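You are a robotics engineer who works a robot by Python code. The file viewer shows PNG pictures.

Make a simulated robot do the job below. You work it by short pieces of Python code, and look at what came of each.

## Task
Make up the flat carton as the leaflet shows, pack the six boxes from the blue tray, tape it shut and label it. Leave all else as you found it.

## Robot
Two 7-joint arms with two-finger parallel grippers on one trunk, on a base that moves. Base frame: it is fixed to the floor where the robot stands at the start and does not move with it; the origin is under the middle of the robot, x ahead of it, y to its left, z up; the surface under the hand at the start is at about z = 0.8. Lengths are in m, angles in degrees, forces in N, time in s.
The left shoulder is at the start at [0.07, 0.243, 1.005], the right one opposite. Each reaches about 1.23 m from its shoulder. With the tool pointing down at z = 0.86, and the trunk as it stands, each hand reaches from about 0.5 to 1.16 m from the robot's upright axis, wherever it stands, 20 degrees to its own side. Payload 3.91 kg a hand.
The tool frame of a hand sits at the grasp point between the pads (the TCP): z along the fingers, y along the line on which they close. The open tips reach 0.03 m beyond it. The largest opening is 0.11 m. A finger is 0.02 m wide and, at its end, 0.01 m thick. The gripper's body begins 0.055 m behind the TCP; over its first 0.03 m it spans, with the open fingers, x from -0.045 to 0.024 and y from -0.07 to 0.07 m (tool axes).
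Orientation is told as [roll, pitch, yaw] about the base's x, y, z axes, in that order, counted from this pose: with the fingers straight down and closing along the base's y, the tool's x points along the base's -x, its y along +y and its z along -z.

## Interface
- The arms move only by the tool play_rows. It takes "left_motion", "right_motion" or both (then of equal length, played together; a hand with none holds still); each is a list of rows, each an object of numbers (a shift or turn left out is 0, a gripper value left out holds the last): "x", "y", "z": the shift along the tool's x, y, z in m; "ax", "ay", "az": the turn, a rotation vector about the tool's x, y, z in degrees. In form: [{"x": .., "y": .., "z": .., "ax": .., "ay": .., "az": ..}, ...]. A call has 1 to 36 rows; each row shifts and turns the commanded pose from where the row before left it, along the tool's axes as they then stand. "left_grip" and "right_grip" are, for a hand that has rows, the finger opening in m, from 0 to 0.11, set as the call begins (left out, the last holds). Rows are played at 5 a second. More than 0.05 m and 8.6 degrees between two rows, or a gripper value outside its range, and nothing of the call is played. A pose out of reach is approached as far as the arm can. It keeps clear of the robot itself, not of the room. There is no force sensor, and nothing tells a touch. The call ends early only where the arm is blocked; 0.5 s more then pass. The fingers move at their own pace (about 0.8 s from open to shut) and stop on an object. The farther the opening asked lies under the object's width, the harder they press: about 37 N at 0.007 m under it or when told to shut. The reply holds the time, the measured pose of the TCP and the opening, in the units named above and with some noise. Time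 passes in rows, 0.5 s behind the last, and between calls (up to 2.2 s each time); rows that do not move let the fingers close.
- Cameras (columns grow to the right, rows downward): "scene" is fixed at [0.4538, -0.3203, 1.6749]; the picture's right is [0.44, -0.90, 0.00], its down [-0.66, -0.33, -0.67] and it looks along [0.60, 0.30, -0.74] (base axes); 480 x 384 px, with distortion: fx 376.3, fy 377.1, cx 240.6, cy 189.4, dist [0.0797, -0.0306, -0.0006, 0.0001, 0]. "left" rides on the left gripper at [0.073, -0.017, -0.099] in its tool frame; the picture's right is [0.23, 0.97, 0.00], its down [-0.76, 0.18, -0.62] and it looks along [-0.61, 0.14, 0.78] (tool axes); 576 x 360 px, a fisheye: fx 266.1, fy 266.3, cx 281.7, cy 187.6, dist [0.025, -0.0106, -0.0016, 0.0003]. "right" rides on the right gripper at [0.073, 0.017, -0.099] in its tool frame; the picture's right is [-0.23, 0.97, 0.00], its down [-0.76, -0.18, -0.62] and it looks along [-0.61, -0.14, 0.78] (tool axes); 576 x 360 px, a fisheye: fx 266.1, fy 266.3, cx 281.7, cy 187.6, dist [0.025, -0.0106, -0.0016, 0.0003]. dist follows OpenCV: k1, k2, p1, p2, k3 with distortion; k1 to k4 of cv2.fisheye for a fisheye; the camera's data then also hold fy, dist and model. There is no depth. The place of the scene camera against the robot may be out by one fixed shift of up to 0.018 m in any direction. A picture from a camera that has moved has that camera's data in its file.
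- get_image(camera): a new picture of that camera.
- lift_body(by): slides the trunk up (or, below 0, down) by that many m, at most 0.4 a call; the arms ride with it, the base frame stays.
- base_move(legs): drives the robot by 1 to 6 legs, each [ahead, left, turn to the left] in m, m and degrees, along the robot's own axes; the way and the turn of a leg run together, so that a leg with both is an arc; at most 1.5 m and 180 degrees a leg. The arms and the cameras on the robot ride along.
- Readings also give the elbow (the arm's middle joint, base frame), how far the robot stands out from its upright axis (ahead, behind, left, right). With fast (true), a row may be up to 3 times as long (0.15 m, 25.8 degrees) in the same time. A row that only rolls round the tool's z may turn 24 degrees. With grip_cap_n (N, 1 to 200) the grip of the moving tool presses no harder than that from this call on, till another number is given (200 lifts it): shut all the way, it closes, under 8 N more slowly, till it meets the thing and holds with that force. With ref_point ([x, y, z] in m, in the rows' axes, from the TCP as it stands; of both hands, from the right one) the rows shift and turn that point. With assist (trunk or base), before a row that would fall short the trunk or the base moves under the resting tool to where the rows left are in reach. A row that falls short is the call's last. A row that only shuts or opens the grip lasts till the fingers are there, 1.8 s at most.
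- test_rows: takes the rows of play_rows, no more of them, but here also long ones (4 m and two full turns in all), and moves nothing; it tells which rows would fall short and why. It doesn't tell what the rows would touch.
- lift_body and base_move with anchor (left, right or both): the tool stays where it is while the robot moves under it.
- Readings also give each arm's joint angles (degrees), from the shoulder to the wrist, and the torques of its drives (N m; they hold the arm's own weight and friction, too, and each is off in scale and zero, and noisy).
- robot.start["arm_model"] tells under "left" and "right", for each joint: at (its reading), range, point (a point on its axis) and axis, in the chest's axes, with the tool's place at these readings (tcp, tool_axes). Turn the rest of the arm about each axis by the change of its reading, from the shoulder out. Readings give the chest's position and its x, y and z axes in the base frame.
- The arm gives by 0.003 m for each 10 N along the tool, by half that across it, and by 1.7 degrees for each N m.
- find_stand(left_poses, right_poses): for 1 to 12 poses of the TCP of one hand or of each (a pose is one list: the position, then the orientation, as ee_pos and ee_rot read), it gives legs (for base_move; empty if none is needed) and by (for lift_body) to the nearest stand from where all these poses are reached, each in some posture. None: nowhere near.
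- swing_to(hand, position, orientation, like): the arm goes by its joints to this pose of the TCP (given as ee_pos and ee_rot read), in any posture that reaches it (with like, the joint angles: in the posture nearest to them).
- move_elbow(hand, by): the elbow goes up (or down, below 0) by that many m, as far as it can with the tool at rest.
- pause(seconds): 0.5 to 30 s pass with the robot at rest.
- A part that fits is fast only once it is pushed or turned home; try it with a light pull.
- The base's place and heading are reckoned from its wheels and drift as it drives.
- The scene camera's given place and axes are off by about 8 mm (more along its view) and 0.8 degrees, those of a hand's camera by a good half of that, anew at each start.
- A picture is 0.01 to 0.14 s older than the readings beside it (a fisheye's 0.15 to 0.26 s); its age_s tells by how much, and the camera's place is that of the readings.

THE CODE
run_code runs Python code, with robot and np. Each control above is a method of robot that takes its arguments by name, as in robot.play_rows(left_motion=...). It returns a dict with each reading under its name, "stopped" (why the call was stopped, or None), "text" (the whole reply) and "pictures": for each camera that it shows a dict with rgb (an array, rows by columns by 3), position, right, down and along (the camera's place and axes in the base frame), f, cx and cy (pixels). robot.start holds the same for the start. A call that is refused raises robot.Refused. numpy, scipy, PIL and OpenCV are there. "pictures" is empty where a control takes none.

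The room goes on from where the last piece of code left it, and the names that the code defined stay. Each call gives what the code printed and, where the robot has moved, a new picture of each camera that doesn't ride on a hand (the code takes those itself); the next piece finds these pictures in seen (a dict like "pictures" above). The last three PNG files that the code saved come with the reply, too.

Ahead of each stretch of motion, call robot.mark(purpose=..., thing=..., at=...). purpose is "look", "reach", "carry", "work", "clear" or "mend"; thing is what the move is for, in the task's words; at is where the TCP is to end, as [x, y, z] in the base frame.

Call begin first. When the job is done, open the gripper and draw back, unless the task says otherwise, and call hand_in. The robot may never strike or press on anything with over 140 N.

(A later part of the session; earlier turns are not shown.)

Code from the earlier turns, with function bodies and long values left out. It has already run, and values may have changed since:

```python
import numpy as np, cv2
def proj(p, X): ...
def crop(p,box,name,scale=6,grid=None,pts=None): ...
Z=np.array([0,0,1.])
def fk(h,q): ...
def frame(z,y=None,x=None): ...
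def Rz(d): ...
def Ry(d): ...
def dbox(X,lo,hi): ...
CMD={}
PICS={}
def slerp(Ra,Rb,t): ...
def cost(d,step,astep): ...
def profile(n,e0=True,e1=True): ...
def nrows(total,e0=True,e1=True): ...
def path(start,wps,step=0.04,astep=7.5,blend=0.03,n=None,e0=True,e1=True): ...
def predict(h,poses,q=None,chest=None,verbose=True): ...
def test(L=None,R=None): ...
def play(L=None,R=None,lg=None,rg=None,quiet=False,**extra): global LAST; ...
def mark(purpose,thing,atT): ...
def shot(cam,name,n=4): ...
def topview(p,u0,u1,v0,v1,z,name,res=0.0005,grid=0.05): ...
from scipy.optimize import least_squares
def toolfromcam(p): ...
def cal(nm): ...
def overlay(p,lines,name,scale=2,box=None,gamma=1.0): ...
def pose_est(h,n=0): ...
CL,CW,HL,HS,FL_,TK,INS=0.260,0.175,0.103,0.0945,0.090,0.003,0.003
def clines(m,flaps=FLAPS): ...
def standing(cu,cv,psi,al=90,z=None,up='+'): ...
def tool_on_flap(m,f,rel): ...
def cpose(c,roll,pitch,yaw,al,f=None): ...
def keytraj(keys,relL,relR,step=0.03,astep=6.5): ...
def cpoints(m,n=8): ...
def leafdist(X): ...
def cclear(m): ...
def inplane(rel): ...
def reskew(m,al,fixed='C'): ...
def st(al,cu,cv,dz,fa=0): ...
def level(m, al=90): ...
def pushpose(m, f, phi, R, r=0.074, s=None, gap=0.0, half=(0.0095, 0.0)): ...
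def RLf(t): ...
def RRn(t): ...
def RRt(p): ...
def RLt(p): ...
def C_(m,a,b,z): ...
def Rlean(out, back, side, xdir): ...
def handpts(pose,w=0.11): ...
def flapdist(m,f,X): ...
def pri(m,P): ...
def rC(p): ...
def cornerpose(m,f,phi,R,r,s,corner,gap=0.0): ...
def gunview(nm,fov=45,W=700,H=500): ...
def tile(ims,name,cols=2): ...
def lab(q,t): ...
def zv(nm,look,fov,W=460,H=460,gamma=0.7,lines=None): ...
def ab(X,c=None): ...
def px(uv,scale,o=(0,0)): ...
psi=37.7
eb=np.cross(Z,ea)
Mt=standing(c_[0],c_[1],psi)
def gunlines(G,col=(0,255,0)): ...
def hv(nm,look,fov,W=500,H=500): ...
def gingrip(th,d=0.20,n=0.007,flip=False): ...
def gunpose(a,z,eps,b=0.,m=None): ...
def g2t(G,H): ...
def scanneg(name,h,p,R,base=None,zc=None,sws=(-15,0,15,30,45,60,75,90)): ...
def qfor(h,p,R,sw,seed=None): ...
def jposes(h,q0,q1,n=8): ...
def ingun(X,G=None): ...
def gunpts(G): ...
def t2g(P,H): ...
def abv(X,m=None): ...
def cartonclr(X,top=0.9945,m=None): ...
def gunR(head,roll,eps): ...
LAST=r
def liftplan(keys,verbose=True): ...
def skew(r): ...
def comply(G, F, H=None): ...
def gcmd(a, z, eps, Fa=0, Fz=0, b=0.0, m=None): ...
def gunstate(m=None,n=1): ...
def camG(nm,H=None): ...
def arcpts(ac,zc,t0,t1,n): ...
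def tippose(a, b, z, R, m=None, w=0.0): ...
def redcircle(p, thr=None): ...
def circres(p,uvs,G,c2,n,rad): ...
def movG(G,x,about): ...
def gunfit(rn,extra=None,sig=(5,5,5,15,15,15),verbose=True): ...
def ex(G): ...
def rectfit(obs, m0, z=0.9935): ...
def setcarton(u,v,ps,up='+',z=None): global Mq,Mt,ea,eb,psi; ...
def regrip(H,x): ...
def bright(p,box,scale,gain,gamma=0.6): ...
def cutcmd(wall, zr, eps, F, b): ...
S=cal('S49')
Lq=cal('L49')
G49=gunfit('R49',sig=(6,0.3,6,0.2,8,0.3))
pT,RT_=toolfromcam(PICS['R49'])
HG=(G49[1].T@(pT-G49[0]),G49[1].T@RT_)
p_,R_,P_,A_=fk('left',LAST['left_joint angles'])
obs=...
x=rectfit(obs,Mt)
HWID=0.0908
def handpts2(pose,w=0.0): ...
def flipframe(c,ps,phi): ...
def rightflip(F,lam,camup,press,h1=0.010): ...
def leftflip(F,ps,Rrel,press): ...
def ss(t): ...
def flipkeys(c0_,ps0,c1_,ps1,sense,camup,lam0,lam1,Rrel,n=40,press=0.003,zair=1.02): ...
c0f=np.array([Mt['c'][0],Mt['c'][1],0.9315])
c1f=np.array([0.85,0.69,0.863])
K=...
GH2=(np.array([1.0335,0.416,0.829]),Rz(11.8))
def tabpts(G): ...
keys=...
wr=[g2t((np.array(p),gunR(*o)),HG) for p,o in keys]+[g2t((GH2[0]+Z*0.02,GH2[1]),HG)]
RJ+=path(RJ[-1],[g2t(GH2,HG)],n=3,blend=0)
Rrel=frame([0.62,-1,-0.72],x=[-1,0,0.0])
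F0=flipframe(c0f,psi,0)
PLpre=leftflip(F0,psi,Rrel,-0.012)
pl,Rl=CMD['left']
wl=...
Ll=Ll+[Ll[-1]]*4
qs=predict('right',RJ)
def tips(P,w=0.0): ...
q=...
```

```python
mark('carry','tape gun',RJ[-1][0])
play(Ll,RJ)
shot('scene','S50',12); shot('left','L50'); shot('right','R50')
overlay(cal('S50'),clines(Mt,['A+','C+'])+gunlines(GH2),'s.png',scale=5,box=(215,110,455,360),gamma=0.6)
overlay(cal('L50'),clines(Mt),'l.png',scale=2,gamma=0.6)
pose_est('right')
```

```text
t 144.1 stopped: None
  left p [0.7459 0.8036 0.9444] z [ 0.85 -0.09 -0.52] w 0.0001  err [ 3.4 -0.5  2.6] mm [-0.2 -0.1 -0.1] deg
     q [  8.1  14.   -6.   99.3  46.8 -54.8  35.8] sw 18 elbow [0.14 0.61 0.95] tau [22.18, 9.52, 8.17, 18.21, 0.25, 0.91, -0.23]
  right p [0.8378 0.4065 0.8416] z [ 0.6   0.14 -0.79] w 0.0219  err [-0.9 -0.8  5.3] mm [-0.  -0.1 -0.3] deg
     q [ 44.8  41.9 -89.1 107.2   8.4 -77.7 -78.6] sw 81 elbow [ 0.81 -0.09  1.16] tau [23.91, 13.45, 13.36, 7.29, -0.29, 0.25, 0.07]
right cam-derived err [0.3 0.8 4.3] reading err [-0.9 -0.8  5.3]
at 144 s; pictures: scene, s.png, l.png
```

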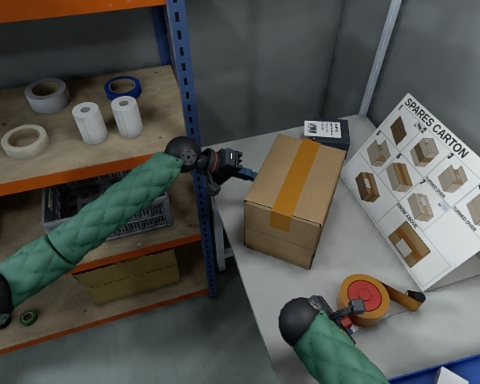

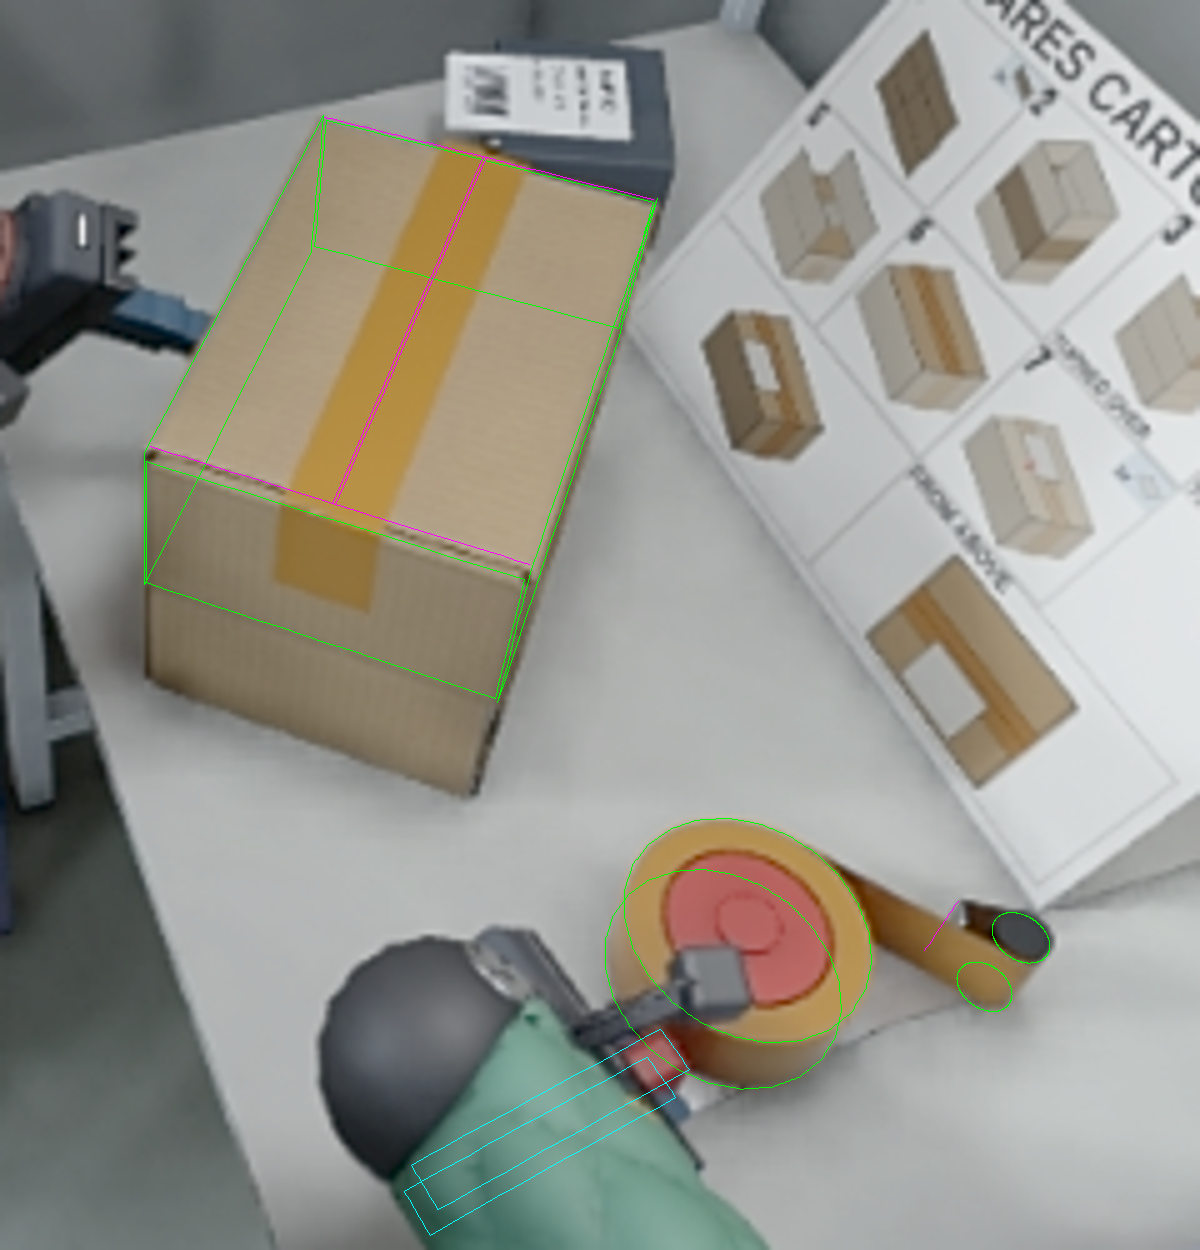

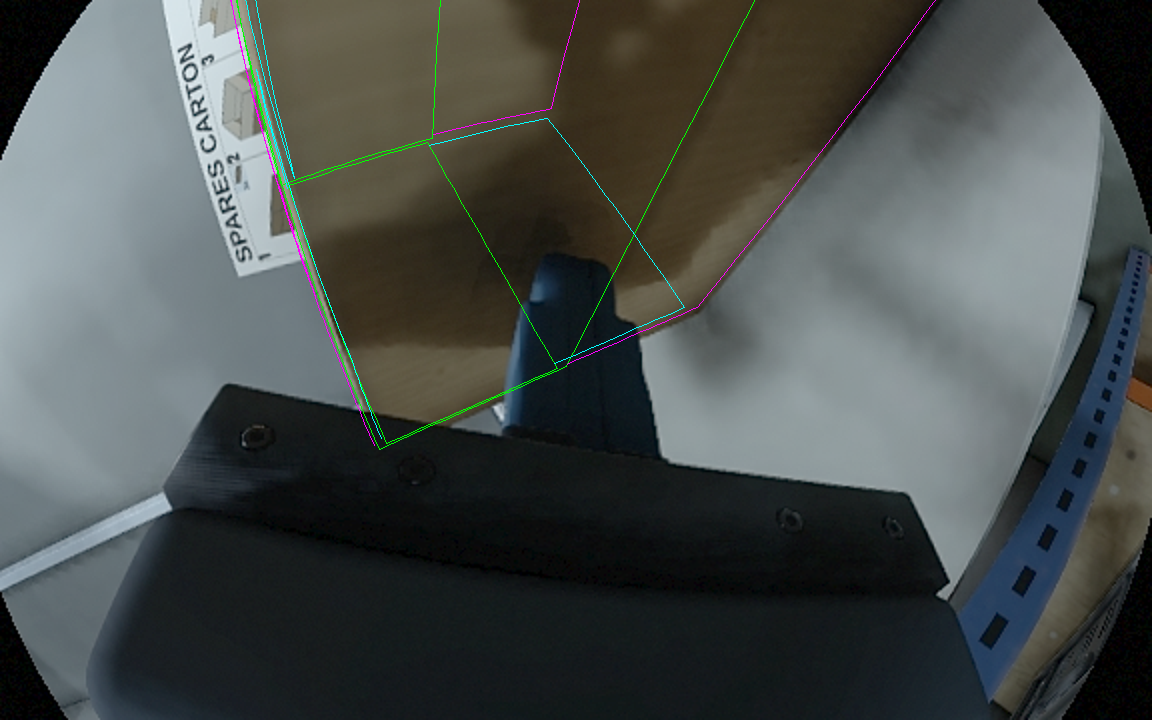

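```python
mark('clear','tape gun',CMD['right'][0]+Z*0.06)
p0,R0r=CMD['right']
r=robot.play_rows(right_motion=[{}],right_grip=0.052); LAST=r
GH2=(np.array([1.0335,0.416,0.828]),Rz(11.8))
PRpre=rightflip(F0,50,False,-0.014)
wr=[(p0-R0r[:,2]*0.03+Z*0.03,R0r),(np.array([0.875,0.49,0.975]),slerp(R0r,PRpre[1],0.45)),(PRpre[0]-eb*0.04+Z*0.02,PRpre[1]),PRpre]
RK=path(CMD['right'],wr,step=0.04,astep=8,blend=0.02)
XG=gunpts(GH2)
for P in RK: Hh=np.r_[handpts2(P,0.07),tips(P,0.07)]; print(P[0].round(3),'carton %.3f gun %.3f leaf %.3f'%(cartonclr(Hh),np.linalg.norm(Hh[:,None]-XG[None],axis=2).min(),leafdist(Hh).min()))
test(R=RK)
qs=predict('right',RK)
K=flipkeys(c0f,psi,[0.855,0.68,0.863],35,1,False,50,-40,Rrel)
predict('right',[k[2] for k in K],q=qs[-1]); predict('left',[k[1] for k in K]);
```

```text
[0.833 0.406 0.852] carton 0.113 gun 0.024 leaf 0.227
[0.824 0.406 0.888] carton 0.113 gun 0.026 leaf 0.244
[0.831 0.42  0.906] carton 0.100 gun 0.033 leaf 0.242
[0.841 0.436 0.922] carton 0.082 gun 0.045 leaf 0.238
[0.851 0.452 0.938] carton 0.069 gun 0.051 leaf 0.237
[0.861 0.468 0.954] carton 0.054 gun 0.062 leaf 0.237
[0.872 0.484 0.969] carton 0.045 gun 0.076 leaf 0.233
[0.886 0.503 0.975] carton 0.044 gun 0.083 leaf 0.209
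[0.903 0.524 0.976] carton 0.045 gun 0.084 leaf 0.181
[0.919 0.544 0.976] carton 0.046 gun 0.083 leaf 0.154
[0.936 0.564 0.977] carton 0.047 gun 0.087 leaf 0.128
[0.953 0.585 0.977] carton 0.049 gun 0.098 leaf 0.104
[0.97  0.605 0.978] carton 0.051 gun 0.114 leaf 0.081
[0.979 0.626 0.975] carton 0.046 gun 0.130 leaf 0.065
[0.962 0.643 0.963] carton 0.023 gun 0.134 leaf 0.073
[0.954 0.649 0.958] carton 0.013 gun 0.136 leaf 0.077
predict right n 16 ikerr 0.0001 margin 32 (j4) {'shelf': np.float64(0.478), 'table': np.float64(0.152), 'wall': np.float64(0.185)} q_end [ 52.  18. -56.  59.  90. -80. -84.] sw 56
every row is in reach
predict right n 16 ikerr 0.0001 margin 32 (j4) {'shelf': np.float64(0.478), 'table': np.float64(0.152), 'wall': np.float64(0.185)} q_end [ 52.  18. -56.  59.  90. -80. -84.] sw 56
predict right n 41 ikerr 0.0001 margin 11 (j6) {'shelf': np.float64(0.483), 'table': np.float64(0.169), 'wall': np.float64(0.142)} q_end [ 57.  37. -73.  84. 109. -55. 115.] sw 76
predict left n 41 ikerr 0.0002 margin 37 (j2) {'shelf': np.float64(0.059), 'table': np.float64(0.272), 'wall': np.float64(0.254)} q_end [ 17.  17. -10.  98.  59. -67.  29.] sw 21
at 145 s; pictures: scene
```

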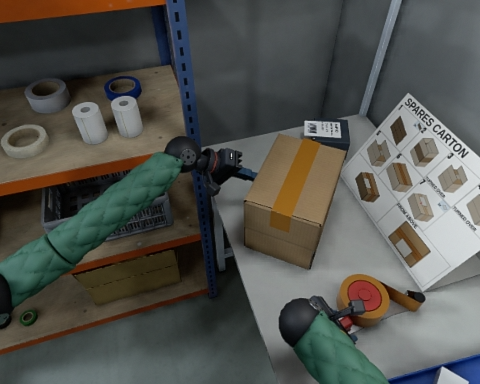

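```python
mark('reach','carton',PRpre[0])
play(R=RK)
shot('scene','S51',12); shot('right','R51')
overlay(cal('R51'),clines(Mt),'r.png',scale=2,gamma=0.6)
overlay(cal('S51'),gunlines(GH2),'s.png',scale=5,box=(215,110,455,360),gamma=0.6)
```

```text
t 149.6 stopped: None
  right p [0.9548 0.6496 0.9591] z [-0.51  0.39 -0.77] w 0.0517  err [0.8 0.9 1. ] mm [-0. -0. -0.] deg
     q [ 51.5  19.6 -55.9  62.3  89.3 -80.  -81.9] sw 56 elbow [0.81 0.13 1.16] tau [37.1, 7.46, 11.89, 8.93, 0.57, -0.09, -0.11]
at 150 s; pictures: scene, r.png, s.png
```

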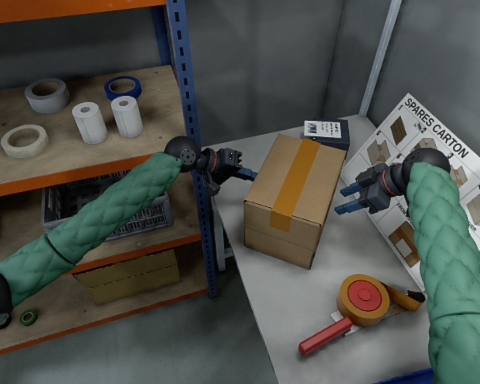

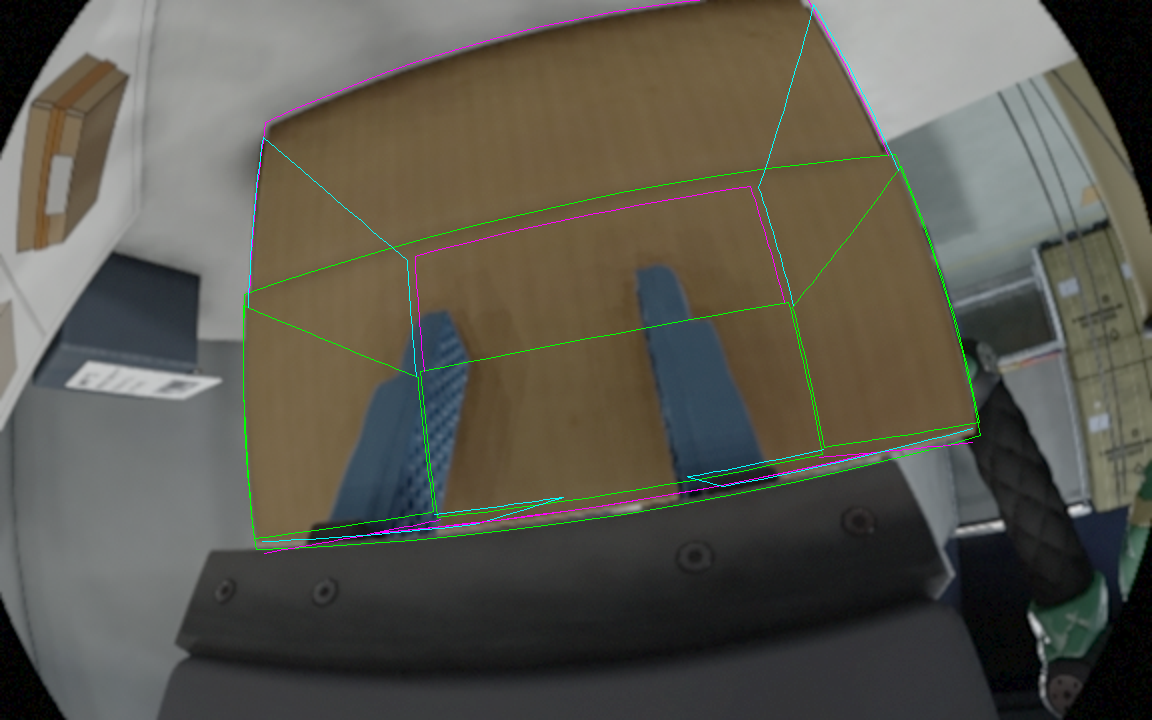

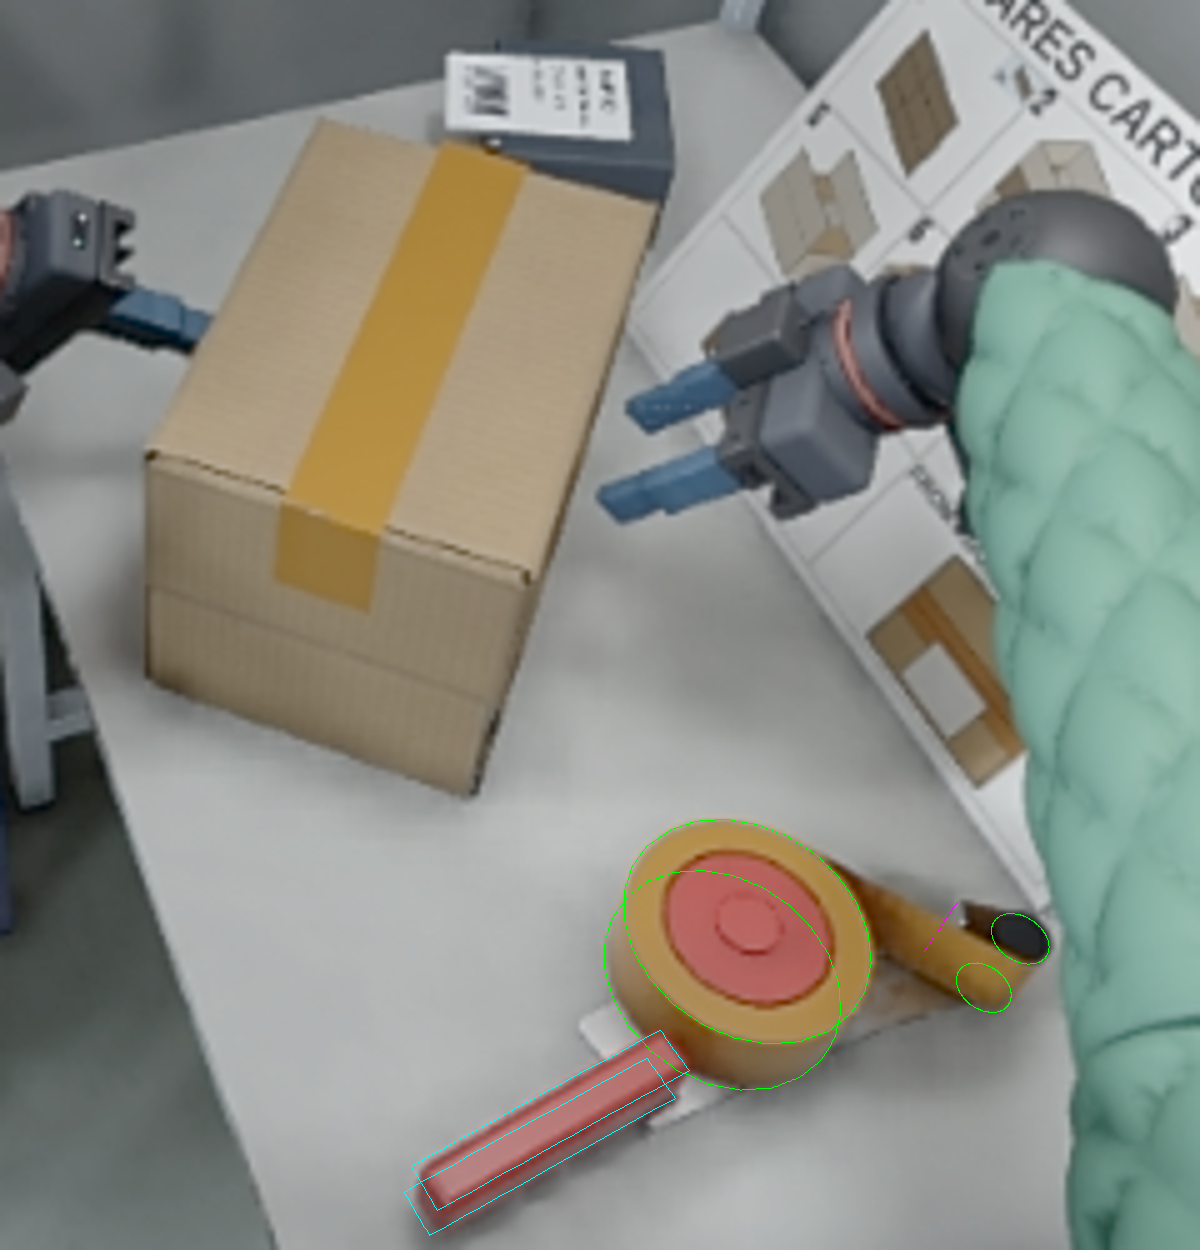

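```python
PRS=0.0035
Ll=[leftflip(F0,psi,Rrel,p) for p in (-0.008,-0.003,0.001,PRS)]
Rr=[rightflip(F0,50,False,p) for p in (-0.010,-0.004,0.001,PRS)]
mark('reach','carton',Rr[-1][0])
play(Ll,Rr,rg=0.08)
pose_est('left'); pose_est('right'); print(eb)
from scipy.interpolate import PchipInterpolator as PC
c1f=np.array([0.855,0.68,0.8625]); PS1=35.
def flipstate(t):
    T=[0,0.07,0.14,0.30,0.55,0.80,0.90,1.0]
    phi=float(PC(T,[0,1,10,47,110,168,180,180])(t)); z=float(PC(T,[c0f[2],0.965,0.997,1.02,1.0,0.945,0.905,c1f[2]+0.006])(t))
    s=ss((t-0.08)/0.75); c=c0f+(c1f-c0f)*s; c[2]=z; ps=psi+(PS1-psi)*s
    lam=50-90*phi/180; F=flipframe(c,ps,phi)
    return F,leftflip(F,ps,Rrel,PRS),rightflip(F,lam,False,PRS)
ts=np.linspace(0,1,401); St=[flipstate(t) for t in ts]
cc=cost([s[2] for s in St],0.022,7.5); n=nrows(cc[-1]); tt=np.interp(profile(n)[0]*cc[-1],cc,ts); FK=[flipstate(t) for t in tt]; print(n)
box=np.array([[a,b,h] for a in (-0.131,0,0.131) for b in (-0.091,0.091) for h in (-0.1315,-0.035,0.062)])
for (F,Pl,Pr) in FK[::2]:
    X=box@F[1].T+F[0]; loc=lambda Y:(Y-F[0])@F[1]
    cl=lambda Y:dbox(loc(Y),[-0.131,-0.091,-0.1315],[0.131,0.091,0.062]).min()
    Hr=handpts2(Pr,0.08)
    print(F[0].round(3),'low %.3f leaf %.3f | L %.3f R %.3f Rgun %.3f Rleaf %.3f Llow %.3f'%(X[:,2].min()-0.8,leafdist(X).min(),cl(handpts2(Pl)),cl(Hr),np.linalg.norm(Hr[:,None]-XG[None],axis=2).min(),leafdist(Hr).min(),handpts2(Pl)[:,2].min()-0.8))
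test([k[1] for k in FK],[k[2] for k in FK])
shot('left','L52'); shot('right','R52')
overlay(cal('R52'),clines(Mt),'r.png',scale=2,gamma=0.6); overlay(cal('L52'),clines(Mt),'l.png',scale=2,gamma=0.6)
```

```text
t 150.7 stopped: None
  left p [0.7512 0.7993 0.9421] z [ 0.85 -0.08 -0.52] w 0.0001  err [-3.6  4.6  0.3] mm [-0.1  0.2  0.2] deg
     q [  8.3  13.3  -6.5  99.3  45.5 -54.8  36.5] sw 17 elbow [0.14 0.6  0.95] tau [25.02, 0.9, 0.19, 18.84, 1.51, 0.9, -0.2]
  right p [0.9457 0.6553 0.9587] z [-0.5   0.39 -0.77] w 0.0797  err [ 5.5 -4.1  0.6] mm [-0.4 -0.3 -0.2] deg
     q [ 51.3  19.3 -56.1  63.1  88.4 -79.7 -80.6] sw 56 elbow [0.81 0.13 1.16] tau [35.74, -8.79, 9.53, 13.98, 2.04, 0.35, 0.04]
left cam-derived err [-1.9  3.7 -0.3] reading err [-3.6  4.6  0.3]
right cam-derived err [ 6.5 -3.4  1.8] reading err [ 5.5 -4.1  0.6]
[-0.79247887  0.60989937  0.        ]
33
[0.851 0.728 0.941] low 0.010 leaf 0.063 | L 0.027 R 0.042 Rgun 0.143 Rleaf 0.093 Llow 0.128
[0.851 0.728 0.986] low 0.043 leaf 0.082 | L 0.026 R 0.044 Rgun 0.178 Rleaf 0.106 Llow 0.173
[0.851 0.726 1.007] low 0.040 leaf 0.102 | L 0.023 R 0.047 Rgun 0.186 Rleaf 0.099 Llow 0.193
[0.851 0.723 1.016] low 0.035 leaf 0.125 | L 0.023 R 0.052 Rgun 0.181 Rleaf 0.080 Llow 0.202
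[0.851 0.719 1.02 ] low 0.034 leaf 0.133 | L 0.023 R 0.057 Rgun 0.159 Rleaf 0.057 Llow 0.206
[0.852 0.715 1.019] low 0.038 leaf 0.126 | L 0.023 R 0.063 Rgun 0.131 Rleaf 0.040 Llow 0.206
[0.852 0.71  1.016] low 0.049 leaf 0.124 | L 0.023 R 0.069 Rgun 0.112 Rleaf 0.038 Llow 0.203
[0.853 0.705 1.012] low 0.066 leaf 0.128 | L 0.023 R 0.075 Rgun 0.111 Rleaf 0.043 Llow 0.198
[0.853 0.701 1.007] low 0.070 leaf 0.138 | L 0.023 R 0.080 Rgun 0.103 Rleaf 0.059 Llow 0.193
[0.854 0.696 1.001] low 0.057 leaf 0.155 | L 0.023 R 0.080 Rgun 0.097 Rleaf 0.083 Llow 0.187
[0.854 0.691 0.994] low 0.050 leaf 0.179 | L 0.023 R 0.077 Rgun 0.084 Rleaf 0.108 Llow 0.180
[0.854 0.688 0.985] low 0.047 leaf 0.162 | L 0.023 R 0.073 Rgun 0.077 Rleaf 0.131 Llow 0.171
[0.855 0.684 0.973] low 0.050 leaf 0.135 | L 0.023 R 0.063 Rgun 0.079 Rleaf 0.153 Llow 0.160
[0.855 0.681 0.958] low 0.055 leaf 0.110 | L 0.023 R 0.048 Rgun 0.087 Rleaf 0.147 Llow 0.145
[0.855 0.68  0.933] low 0.056 leaf 0.086 | L 0.023 R 0.035 Rgun 0.088 Rleaf 0.134 Llow 0.120
[0.855 0.68  0.89 ] low 0.028 leaf 0.061 | L 0.023 R 0.028 Rgun 0.057 Rleaf 0.110 Llow 0.077
[0.855 0.68  0.868] low 0.006 leaf 0.056 | L 0.023 R 0.028 Rgun 0.036 Rleaf 0.099 Llow 0.055
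predict left n 33 ikerr 0.0002 margin 36 (j2) {'shelf': np.float64(0.059), 'table': np.float64(0.132), 'wall': np.float64(0.254)} q_end [ 13.  14. -11.  86.  63. -58.  14.] sw 20
predict right n 33 ikerr 0.0001 margin 12 (j6) {'shelf': np.float64(0.482), 'table': np.float64(0.154), 'wall': np.float64(0.144)} q_end [ 50.  31. -72.  72. 110. -52. 102.] sw 74
every row is in reach
at 151 s; pictures: scene, r.png, l.png
```

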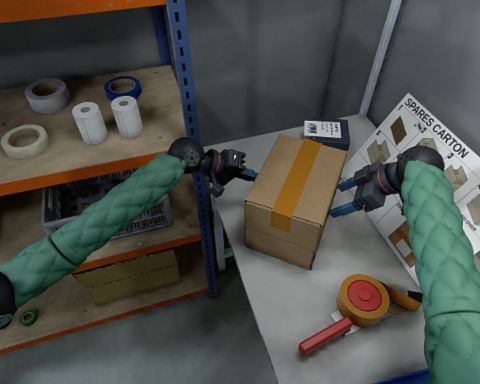

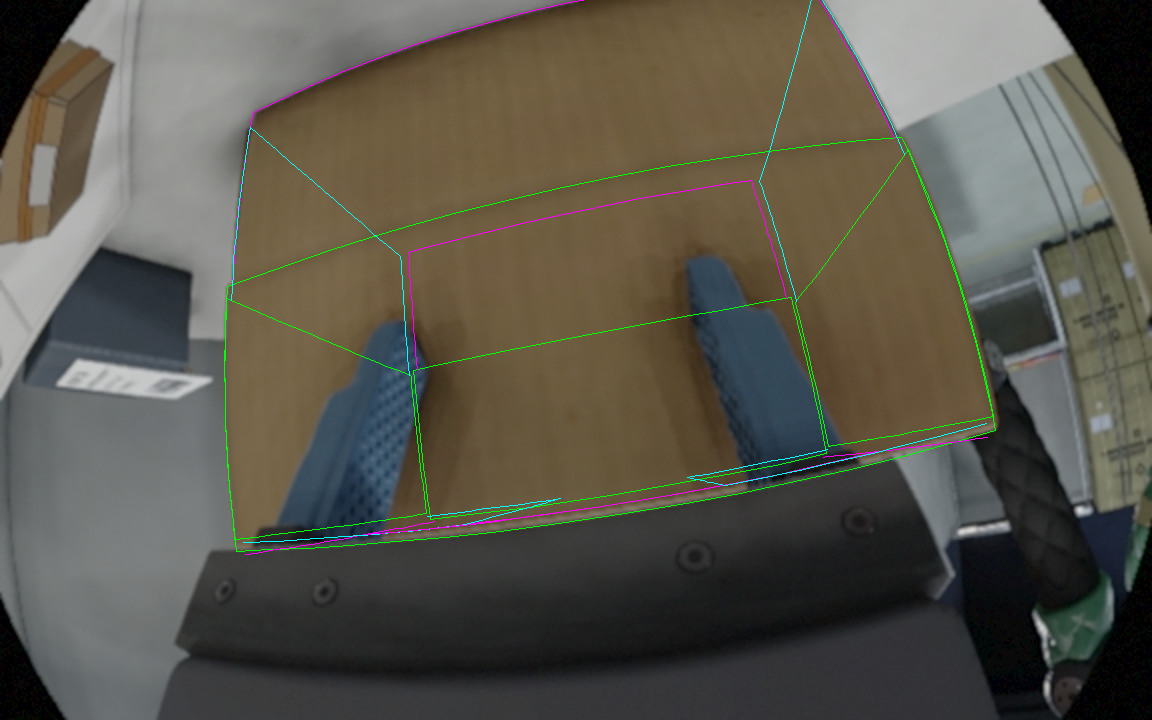

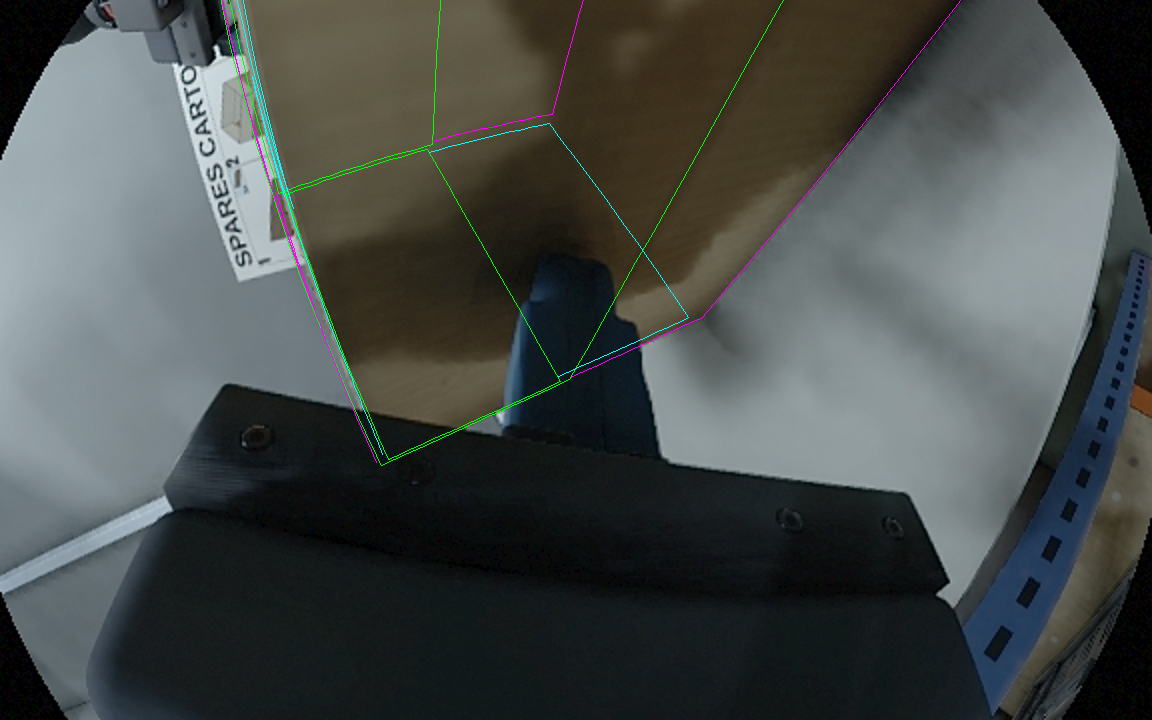

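```python
PRS=0.0022
FK=[flipstate(t) for t in tt]
mark('work','carton (turn it over)',FK[-1][2][0])
play([k[1] for k in FK],[k[2] for k in FK])
shot('scene','S53',12); shot('left','L53'); shot('right','R53')
Mu=standing(c1f[0],c1f[1],PS1+180,z=0.8+0.003+HL/2+0.006-0.0015,up='-'); Mu['f']={'A+':90,'C+':90,'B+':90,'D+':90}
overlay(cal('S53'),clines(Mu,['A-','B-','C-','D-']),'s.png',scale=6,box=(215,110,405,300),gamma=0.6)
overlay(cal('R53'),clines(Mu,['A-','B-','C-','D-']),'r.png',scale=2,gamma=0.6); overlay(cal('L53'),clines(Mu,['A-','B-','C-','D-']),'l.png',scale=2,gamma=0.6)
```

```text
t 157.7 stopped: None
  left p [0.7816 0.7767 0.88  ] z [ 0.78 -0.33 -0.52] w 0.0001  err [-1.   3.6  1.2] mm [-0.1  0.2  0.3] deg
     q [ 12.9  14.7 -10.9  86.9  62.6 -58.   15.1] sw 21 elbow [0.17 0.63 0.96] tau [27.4, 1.65, 3.07, 19.75, 1.3, 0.34, -0.21]
  right p [0.9261 0.5796 0.8929] z [-0.44  0.62 -0.65] w 0.0801  err [ 4.1 -4.8  2.8] mm [-0.3  0.2 -0.1] deg
     q [ 49.8  32.6 -72.2  73.3 109.3 -52.4 103.5] sw 74 elbow [0.82 0.01 1.17] tau [34.24, 0.38, 15.41, 10.1, 1.16, 0.46, 0.08]
at 158 s; pictures: scene, s.png, r.png, l.png
```

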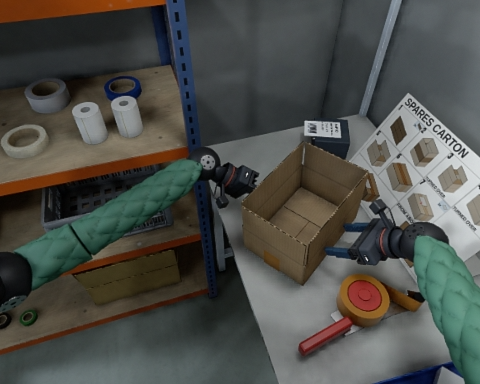

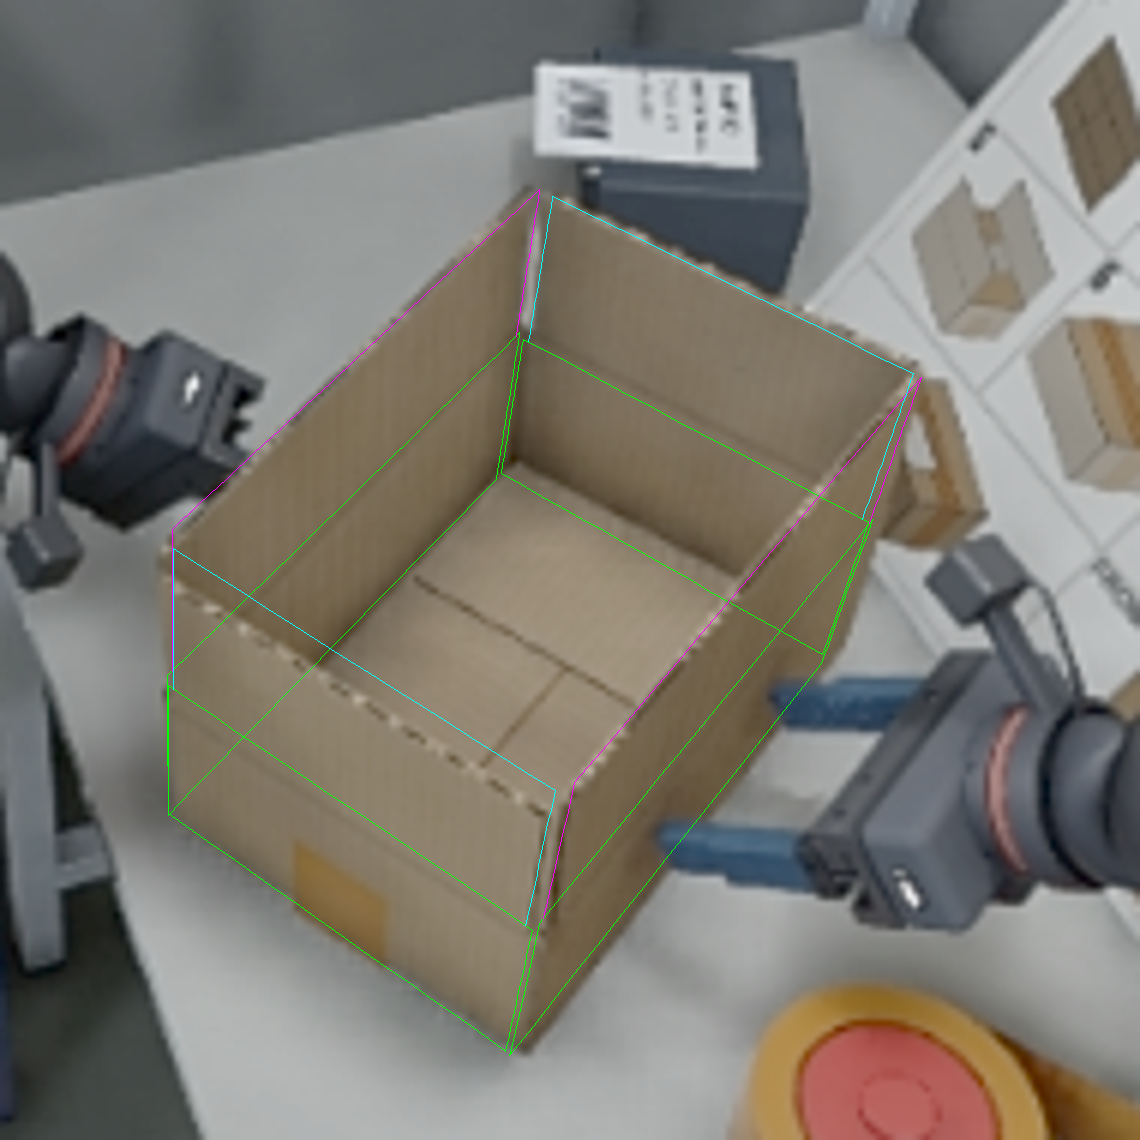

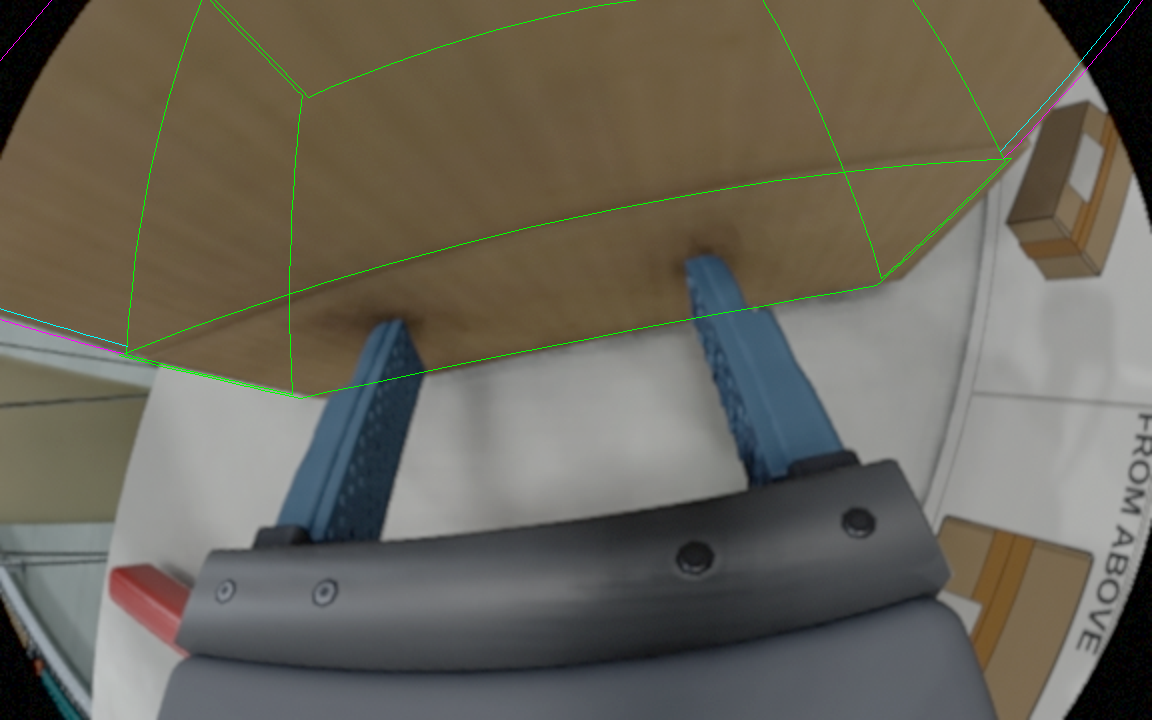

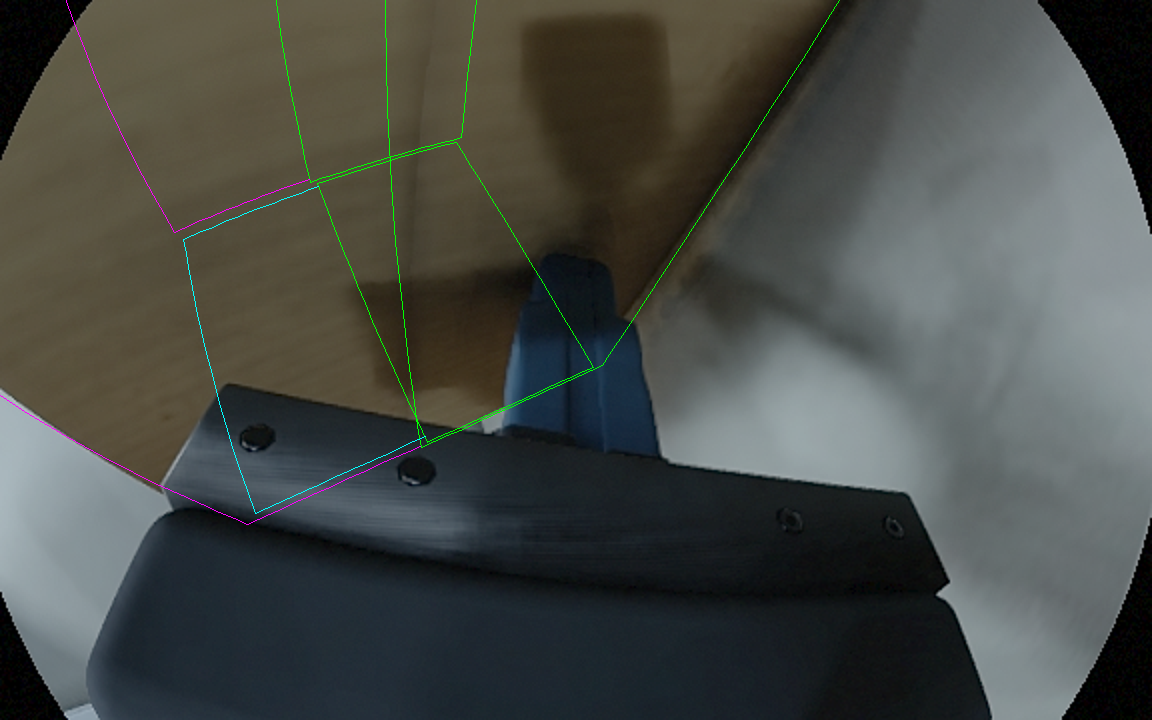

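```python
TC=np.array([1.06,0.18,0.82])
for nm,p in PICS.items():
    if nm=='_tmp' or p['cam']=='scene': continue
    uv=proj(p,TC); H,W=p['rgb'].shape[:2]
    if 0<uv[0]<W and 0<uv[1]<H: print(nm,uv.round(0),'d %.2f'%np.linalg.norm(p['position']-TC),p['position'].round(2),end='; ')
ims=[topview(cal(n),0.80,1.32,0.05,0.31,0.84,None,res=0.0007,grid=0.05) for n in ('R3','R1','R36','L26')]
tile(ims,'a.png',4)
tile([zv(n,TC,f,700,500) for n,f in (('L24',40),('L26',40),('R26',45),('L6',24))],'b.png',2)
```

```text
R0 [110. 249.] d 0.50 [0.63 0.23 1.06]; R1 [172. 144.] d 0.74 [0.63 0.23 1.42]; L2 [ 21. 166.] d 0.91 [0.32 0.66 1.04]; L3 [  5. 131.] d 0.73 [0.66 0.75 1.04]; R3 [220.  85.] d 0.64 [0.85 0.25 1.42]; L6 [  3. 238.] d 0.69 [0.7  0.77 0.93]; L18 [239. 285.] d 0.86 [0.43 0.75 0.78]; L19 [240. 302.] d 0.82 [0.48 0.77 0.79]; L22 [520. 210.] d 0.76 [0.74 0.74 1.23]; R22 [17. 62.] d 0.59 [0.75 0.54 1.18]; L23 [527. 206.] d 0.74 [0.75 0.75 1.19]; R23 [ 6. 83.] d 0.57 [0.77 0.55 1.14]; L24 [532. 176.] d 0.71 [0.7  0.67 1.19]; L25 [526. 205.] d 0.74 [0.76 0.75 1.19]; L26 [471. 208.] d 0.73 [1.05 0.82 1.18]; R26 [ 30. 130.] d 0.67 [0.6  0.55 1.14]; L27 [514. 203.] d 0.65 [0.98 0.77 1.09]; L28 [500. 190.] d 0.68 [0.98 0.78 1.14]; R28 [  1. 126.] d 0.63 [0.68 0.6  1.11]; L29 [501. 200.] d 0.67 [0.97 0.78 1.12]; L30 [196. 288.] d 0.74 [0.78 0.77 1.16]; L31 [193. 308.] d 0.71 [0.77 0.77 1.1 ]; L32 [197. 287.] d 0.74 [0.77 0.77 1.16]; R36 [492.  35.] d 0.40 [0.88 0.41 1.09];
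at 158 s; pictures: a.png, b.png
```

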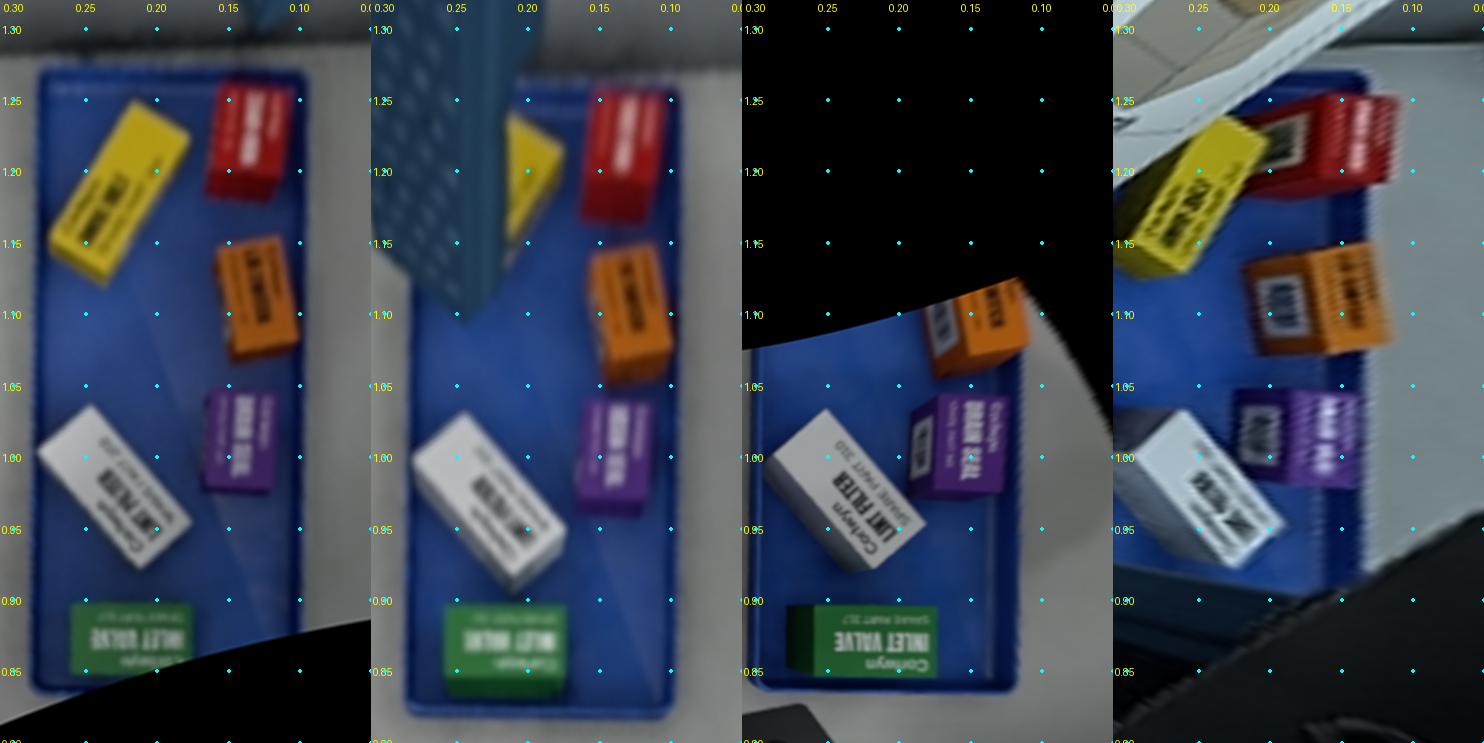

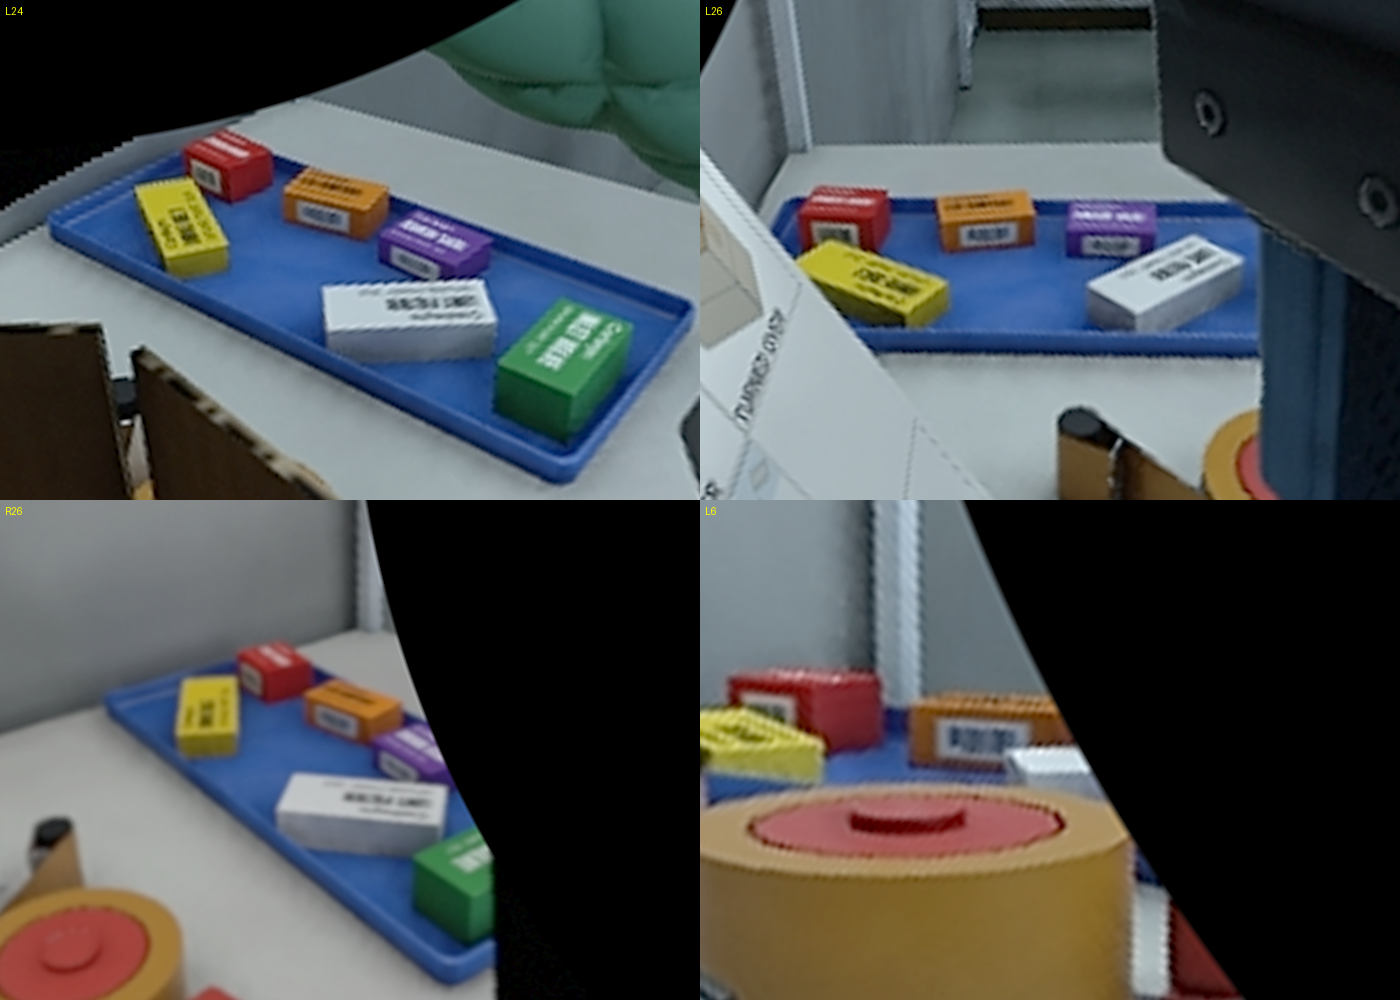

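```python
from scipy.spatial import ConvexHull
from scipy.ndimage import map_coordinates, gaussian_filter
ZTRAY=0.803
BOX=dict(green=[0.8725,0.2165,90,0.085,0.051,0.038],white=[0.980,0.229,41,0.108,0.048,0.032],purple=[1.019,0.138,-2,0.066,0.046,0.027],
 orange=[1.116,0.127,9,0.074,0.042,0.034],red=[1.228,0.133,-5,0.062,0.050,0.039],yellow=[1.198,0.226,-33,0.112,0.047,0.024])
def bcorners(b,z0=ZTRAY):
    return np.array([[sx*b[3]/2,sy*b[4]/2,z] for z in (0,b[5]) for sx,sy in ((1,1),(-1,1),(-1,-1),(1,-1))])@Rz(b[2]).T+[b[0],b[1],z0]
def blines(b,z0=ZTRAY,col=(255,0,255)):
    P=bcorners(b,z0); return [(P[[0,1,2,3,0]],col),(P[[4,5,6,7,4]],col)]+[(P[[i,i+4]],col) for i in range(4)]
def notblue(p):
    im=p['rgb'].astype(float)+3; r,g,b=im[...,0],im[...,1],im[...,2]; return gaussian_filter(np.stack([r,g,b],-1),(0.5,0.5,0))
def edgepts(p,b,z0=ZTRAY,others=(),rng=3.0):
    # strongest colour edge near each silhouette edge of the model
    P=bcorners(b,z0); uv=proj(p,P); H,W=p['rgb'].shape[:2]
    if (uv<-900).any(): return []
    hull=ConvexHull(uv).vertices; im=p.setdefault('_sm',notblue(p)); out=[]; cen=uv.mean(0)
    for i,j in zip(hull,np.roll(hull,-1)):
        n_=int(np.clip(np.linalg.norm(uv[i]-uv[j])/4,1,8))
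        for t in (np.arange(n_)+0.5)/n_*0.8+0.1:
            X=P[i]*(1-t)+P[j]*t; u=proj(p,X); d=proj(p,X+(P[j]-P[i])*0.01)-u; d/=np.linalg.norm(d); nn=np.array([d[1],-d[0]])
            if not(5<u[0]<W-5 and 5<u[1]<H-5): continue
            if any(cv2.pointPolygonTest(o,(float(u[0]),float(u[1])),True)>-2 for o in others): continue
            s=np.arange(-rng,rng+0.01,0.25); pts=u+s[:,None]*nn
            v=np.stack([map_coordinates(im[...,c],[pts[:,1],pts[:,0]],order=1) for c in range(3)],1)
            if v.max(1).min()<6: continue
            g=np.linalg.norm(np.gradient(v,axis=0),axis=1); k=g.argmax()
            if 0<k<len(s)-1 and g[k]>1.5: out.append((i,j,t,pts[k],nn))
    return out
def boxfit(name,pics,z0=ZTRAY,iters=3,sig=(0.005,0.005,4,0.004,0.004,0.005),B=None,rng=3.0):
    B=B or BOX; b0=np.array(B[name],float); b=b0.copy()
    for it in range(iters):
        obs=[]
        for p in pics:
            others=[proj(p,bcorners(o,z0)) for k,o in B.items() if k!=name and np.linalg.norm(np.r_[o[:2],z0]-p['position'])<np.linalg.norm(np.r_[b[:2],z0]-p['position'])]
            others=[o[ConvexHull(o).vertices].astype(np.float32) for o in others if (o>-900).all()]
            obs.append(edgepts(p,b,z0,others,rng))
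        def res(x):
            P=bcorners(x[:6],z0); r=[(x[:6]-b0)/np.array(sig),x[6:]/0.0015]
            for k,(p,ob) in enumerate(zip(pics,obs)):
                if not ob: continue
                X=np.array([P[i]*(1-t)+P[j]*t for i,j,t,_,_ in ob])+np.r_[x[6+2*k:8+2*k],0]
                r.append(((proj(p,X)-np.array([o[3] for o in ob]))*np.array([o[4] for o in ob])).sum(1)/0.7)
            return np.concatenate(r)
        s=least_squares(res,np.r_[b,np.zeros(2*len(pics))],loss='cauchy',x_scale=np.r_[sig,np.ones(2*len(pics))*0.002]); b=s.x[:6]
    print(name,b.round(4),'n',[len(o) for o in obs],'med %.2f'%np.median(abs(s.fun)))
    return list(b)
pics=[cal(n) for n in ('R3','R36','L24','L26','R26','R1')]
for k in list(BOX): BOX[k]=boxfit(k,pics if k!='yellow' else pics[:5])
ln=sum([blines(b) for b in BOX.values()],[])
tile([zv(n,TC,f,700,500,lines=ln) for n,f in (('L24',40),('L26',40),('R3',50),('R36',70))],'b.png',2)
```

```text
green [ 0.8718  0.2207 88.6238  0.0793  0.0497  0.0393] n [13, 37, 20, 7, 13, 18] med 0.33
white [ 0.9799  0.2293 40.8392  0.1098  0.0479  0.0308] n [28, 37, 25, 24, 23, 16] med 0.26
purple [1.014  0.1382 0.2068 0.0634 0.0431 0.0277] n [19, 23, 14, 11, 5, 14] med 0.65
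orange [ 1.1191  0.1236 10.0851  0.0758  0.0408  0.0274] n [19, 17, 19, 16, 15, 18] med 0.43
red [ 1.2275  0.1331 -5.1403  0.0599  0.0493  0.0337] n [18, 0, 10, 8, 12, 13] med 0.31
yellow [  1.1979   0.2269 -32.3271   0.1137   0.0467   0.0242] n [23, 0, 17, 22, 19] med 0.38
at 158 s; pictures: b.png
```

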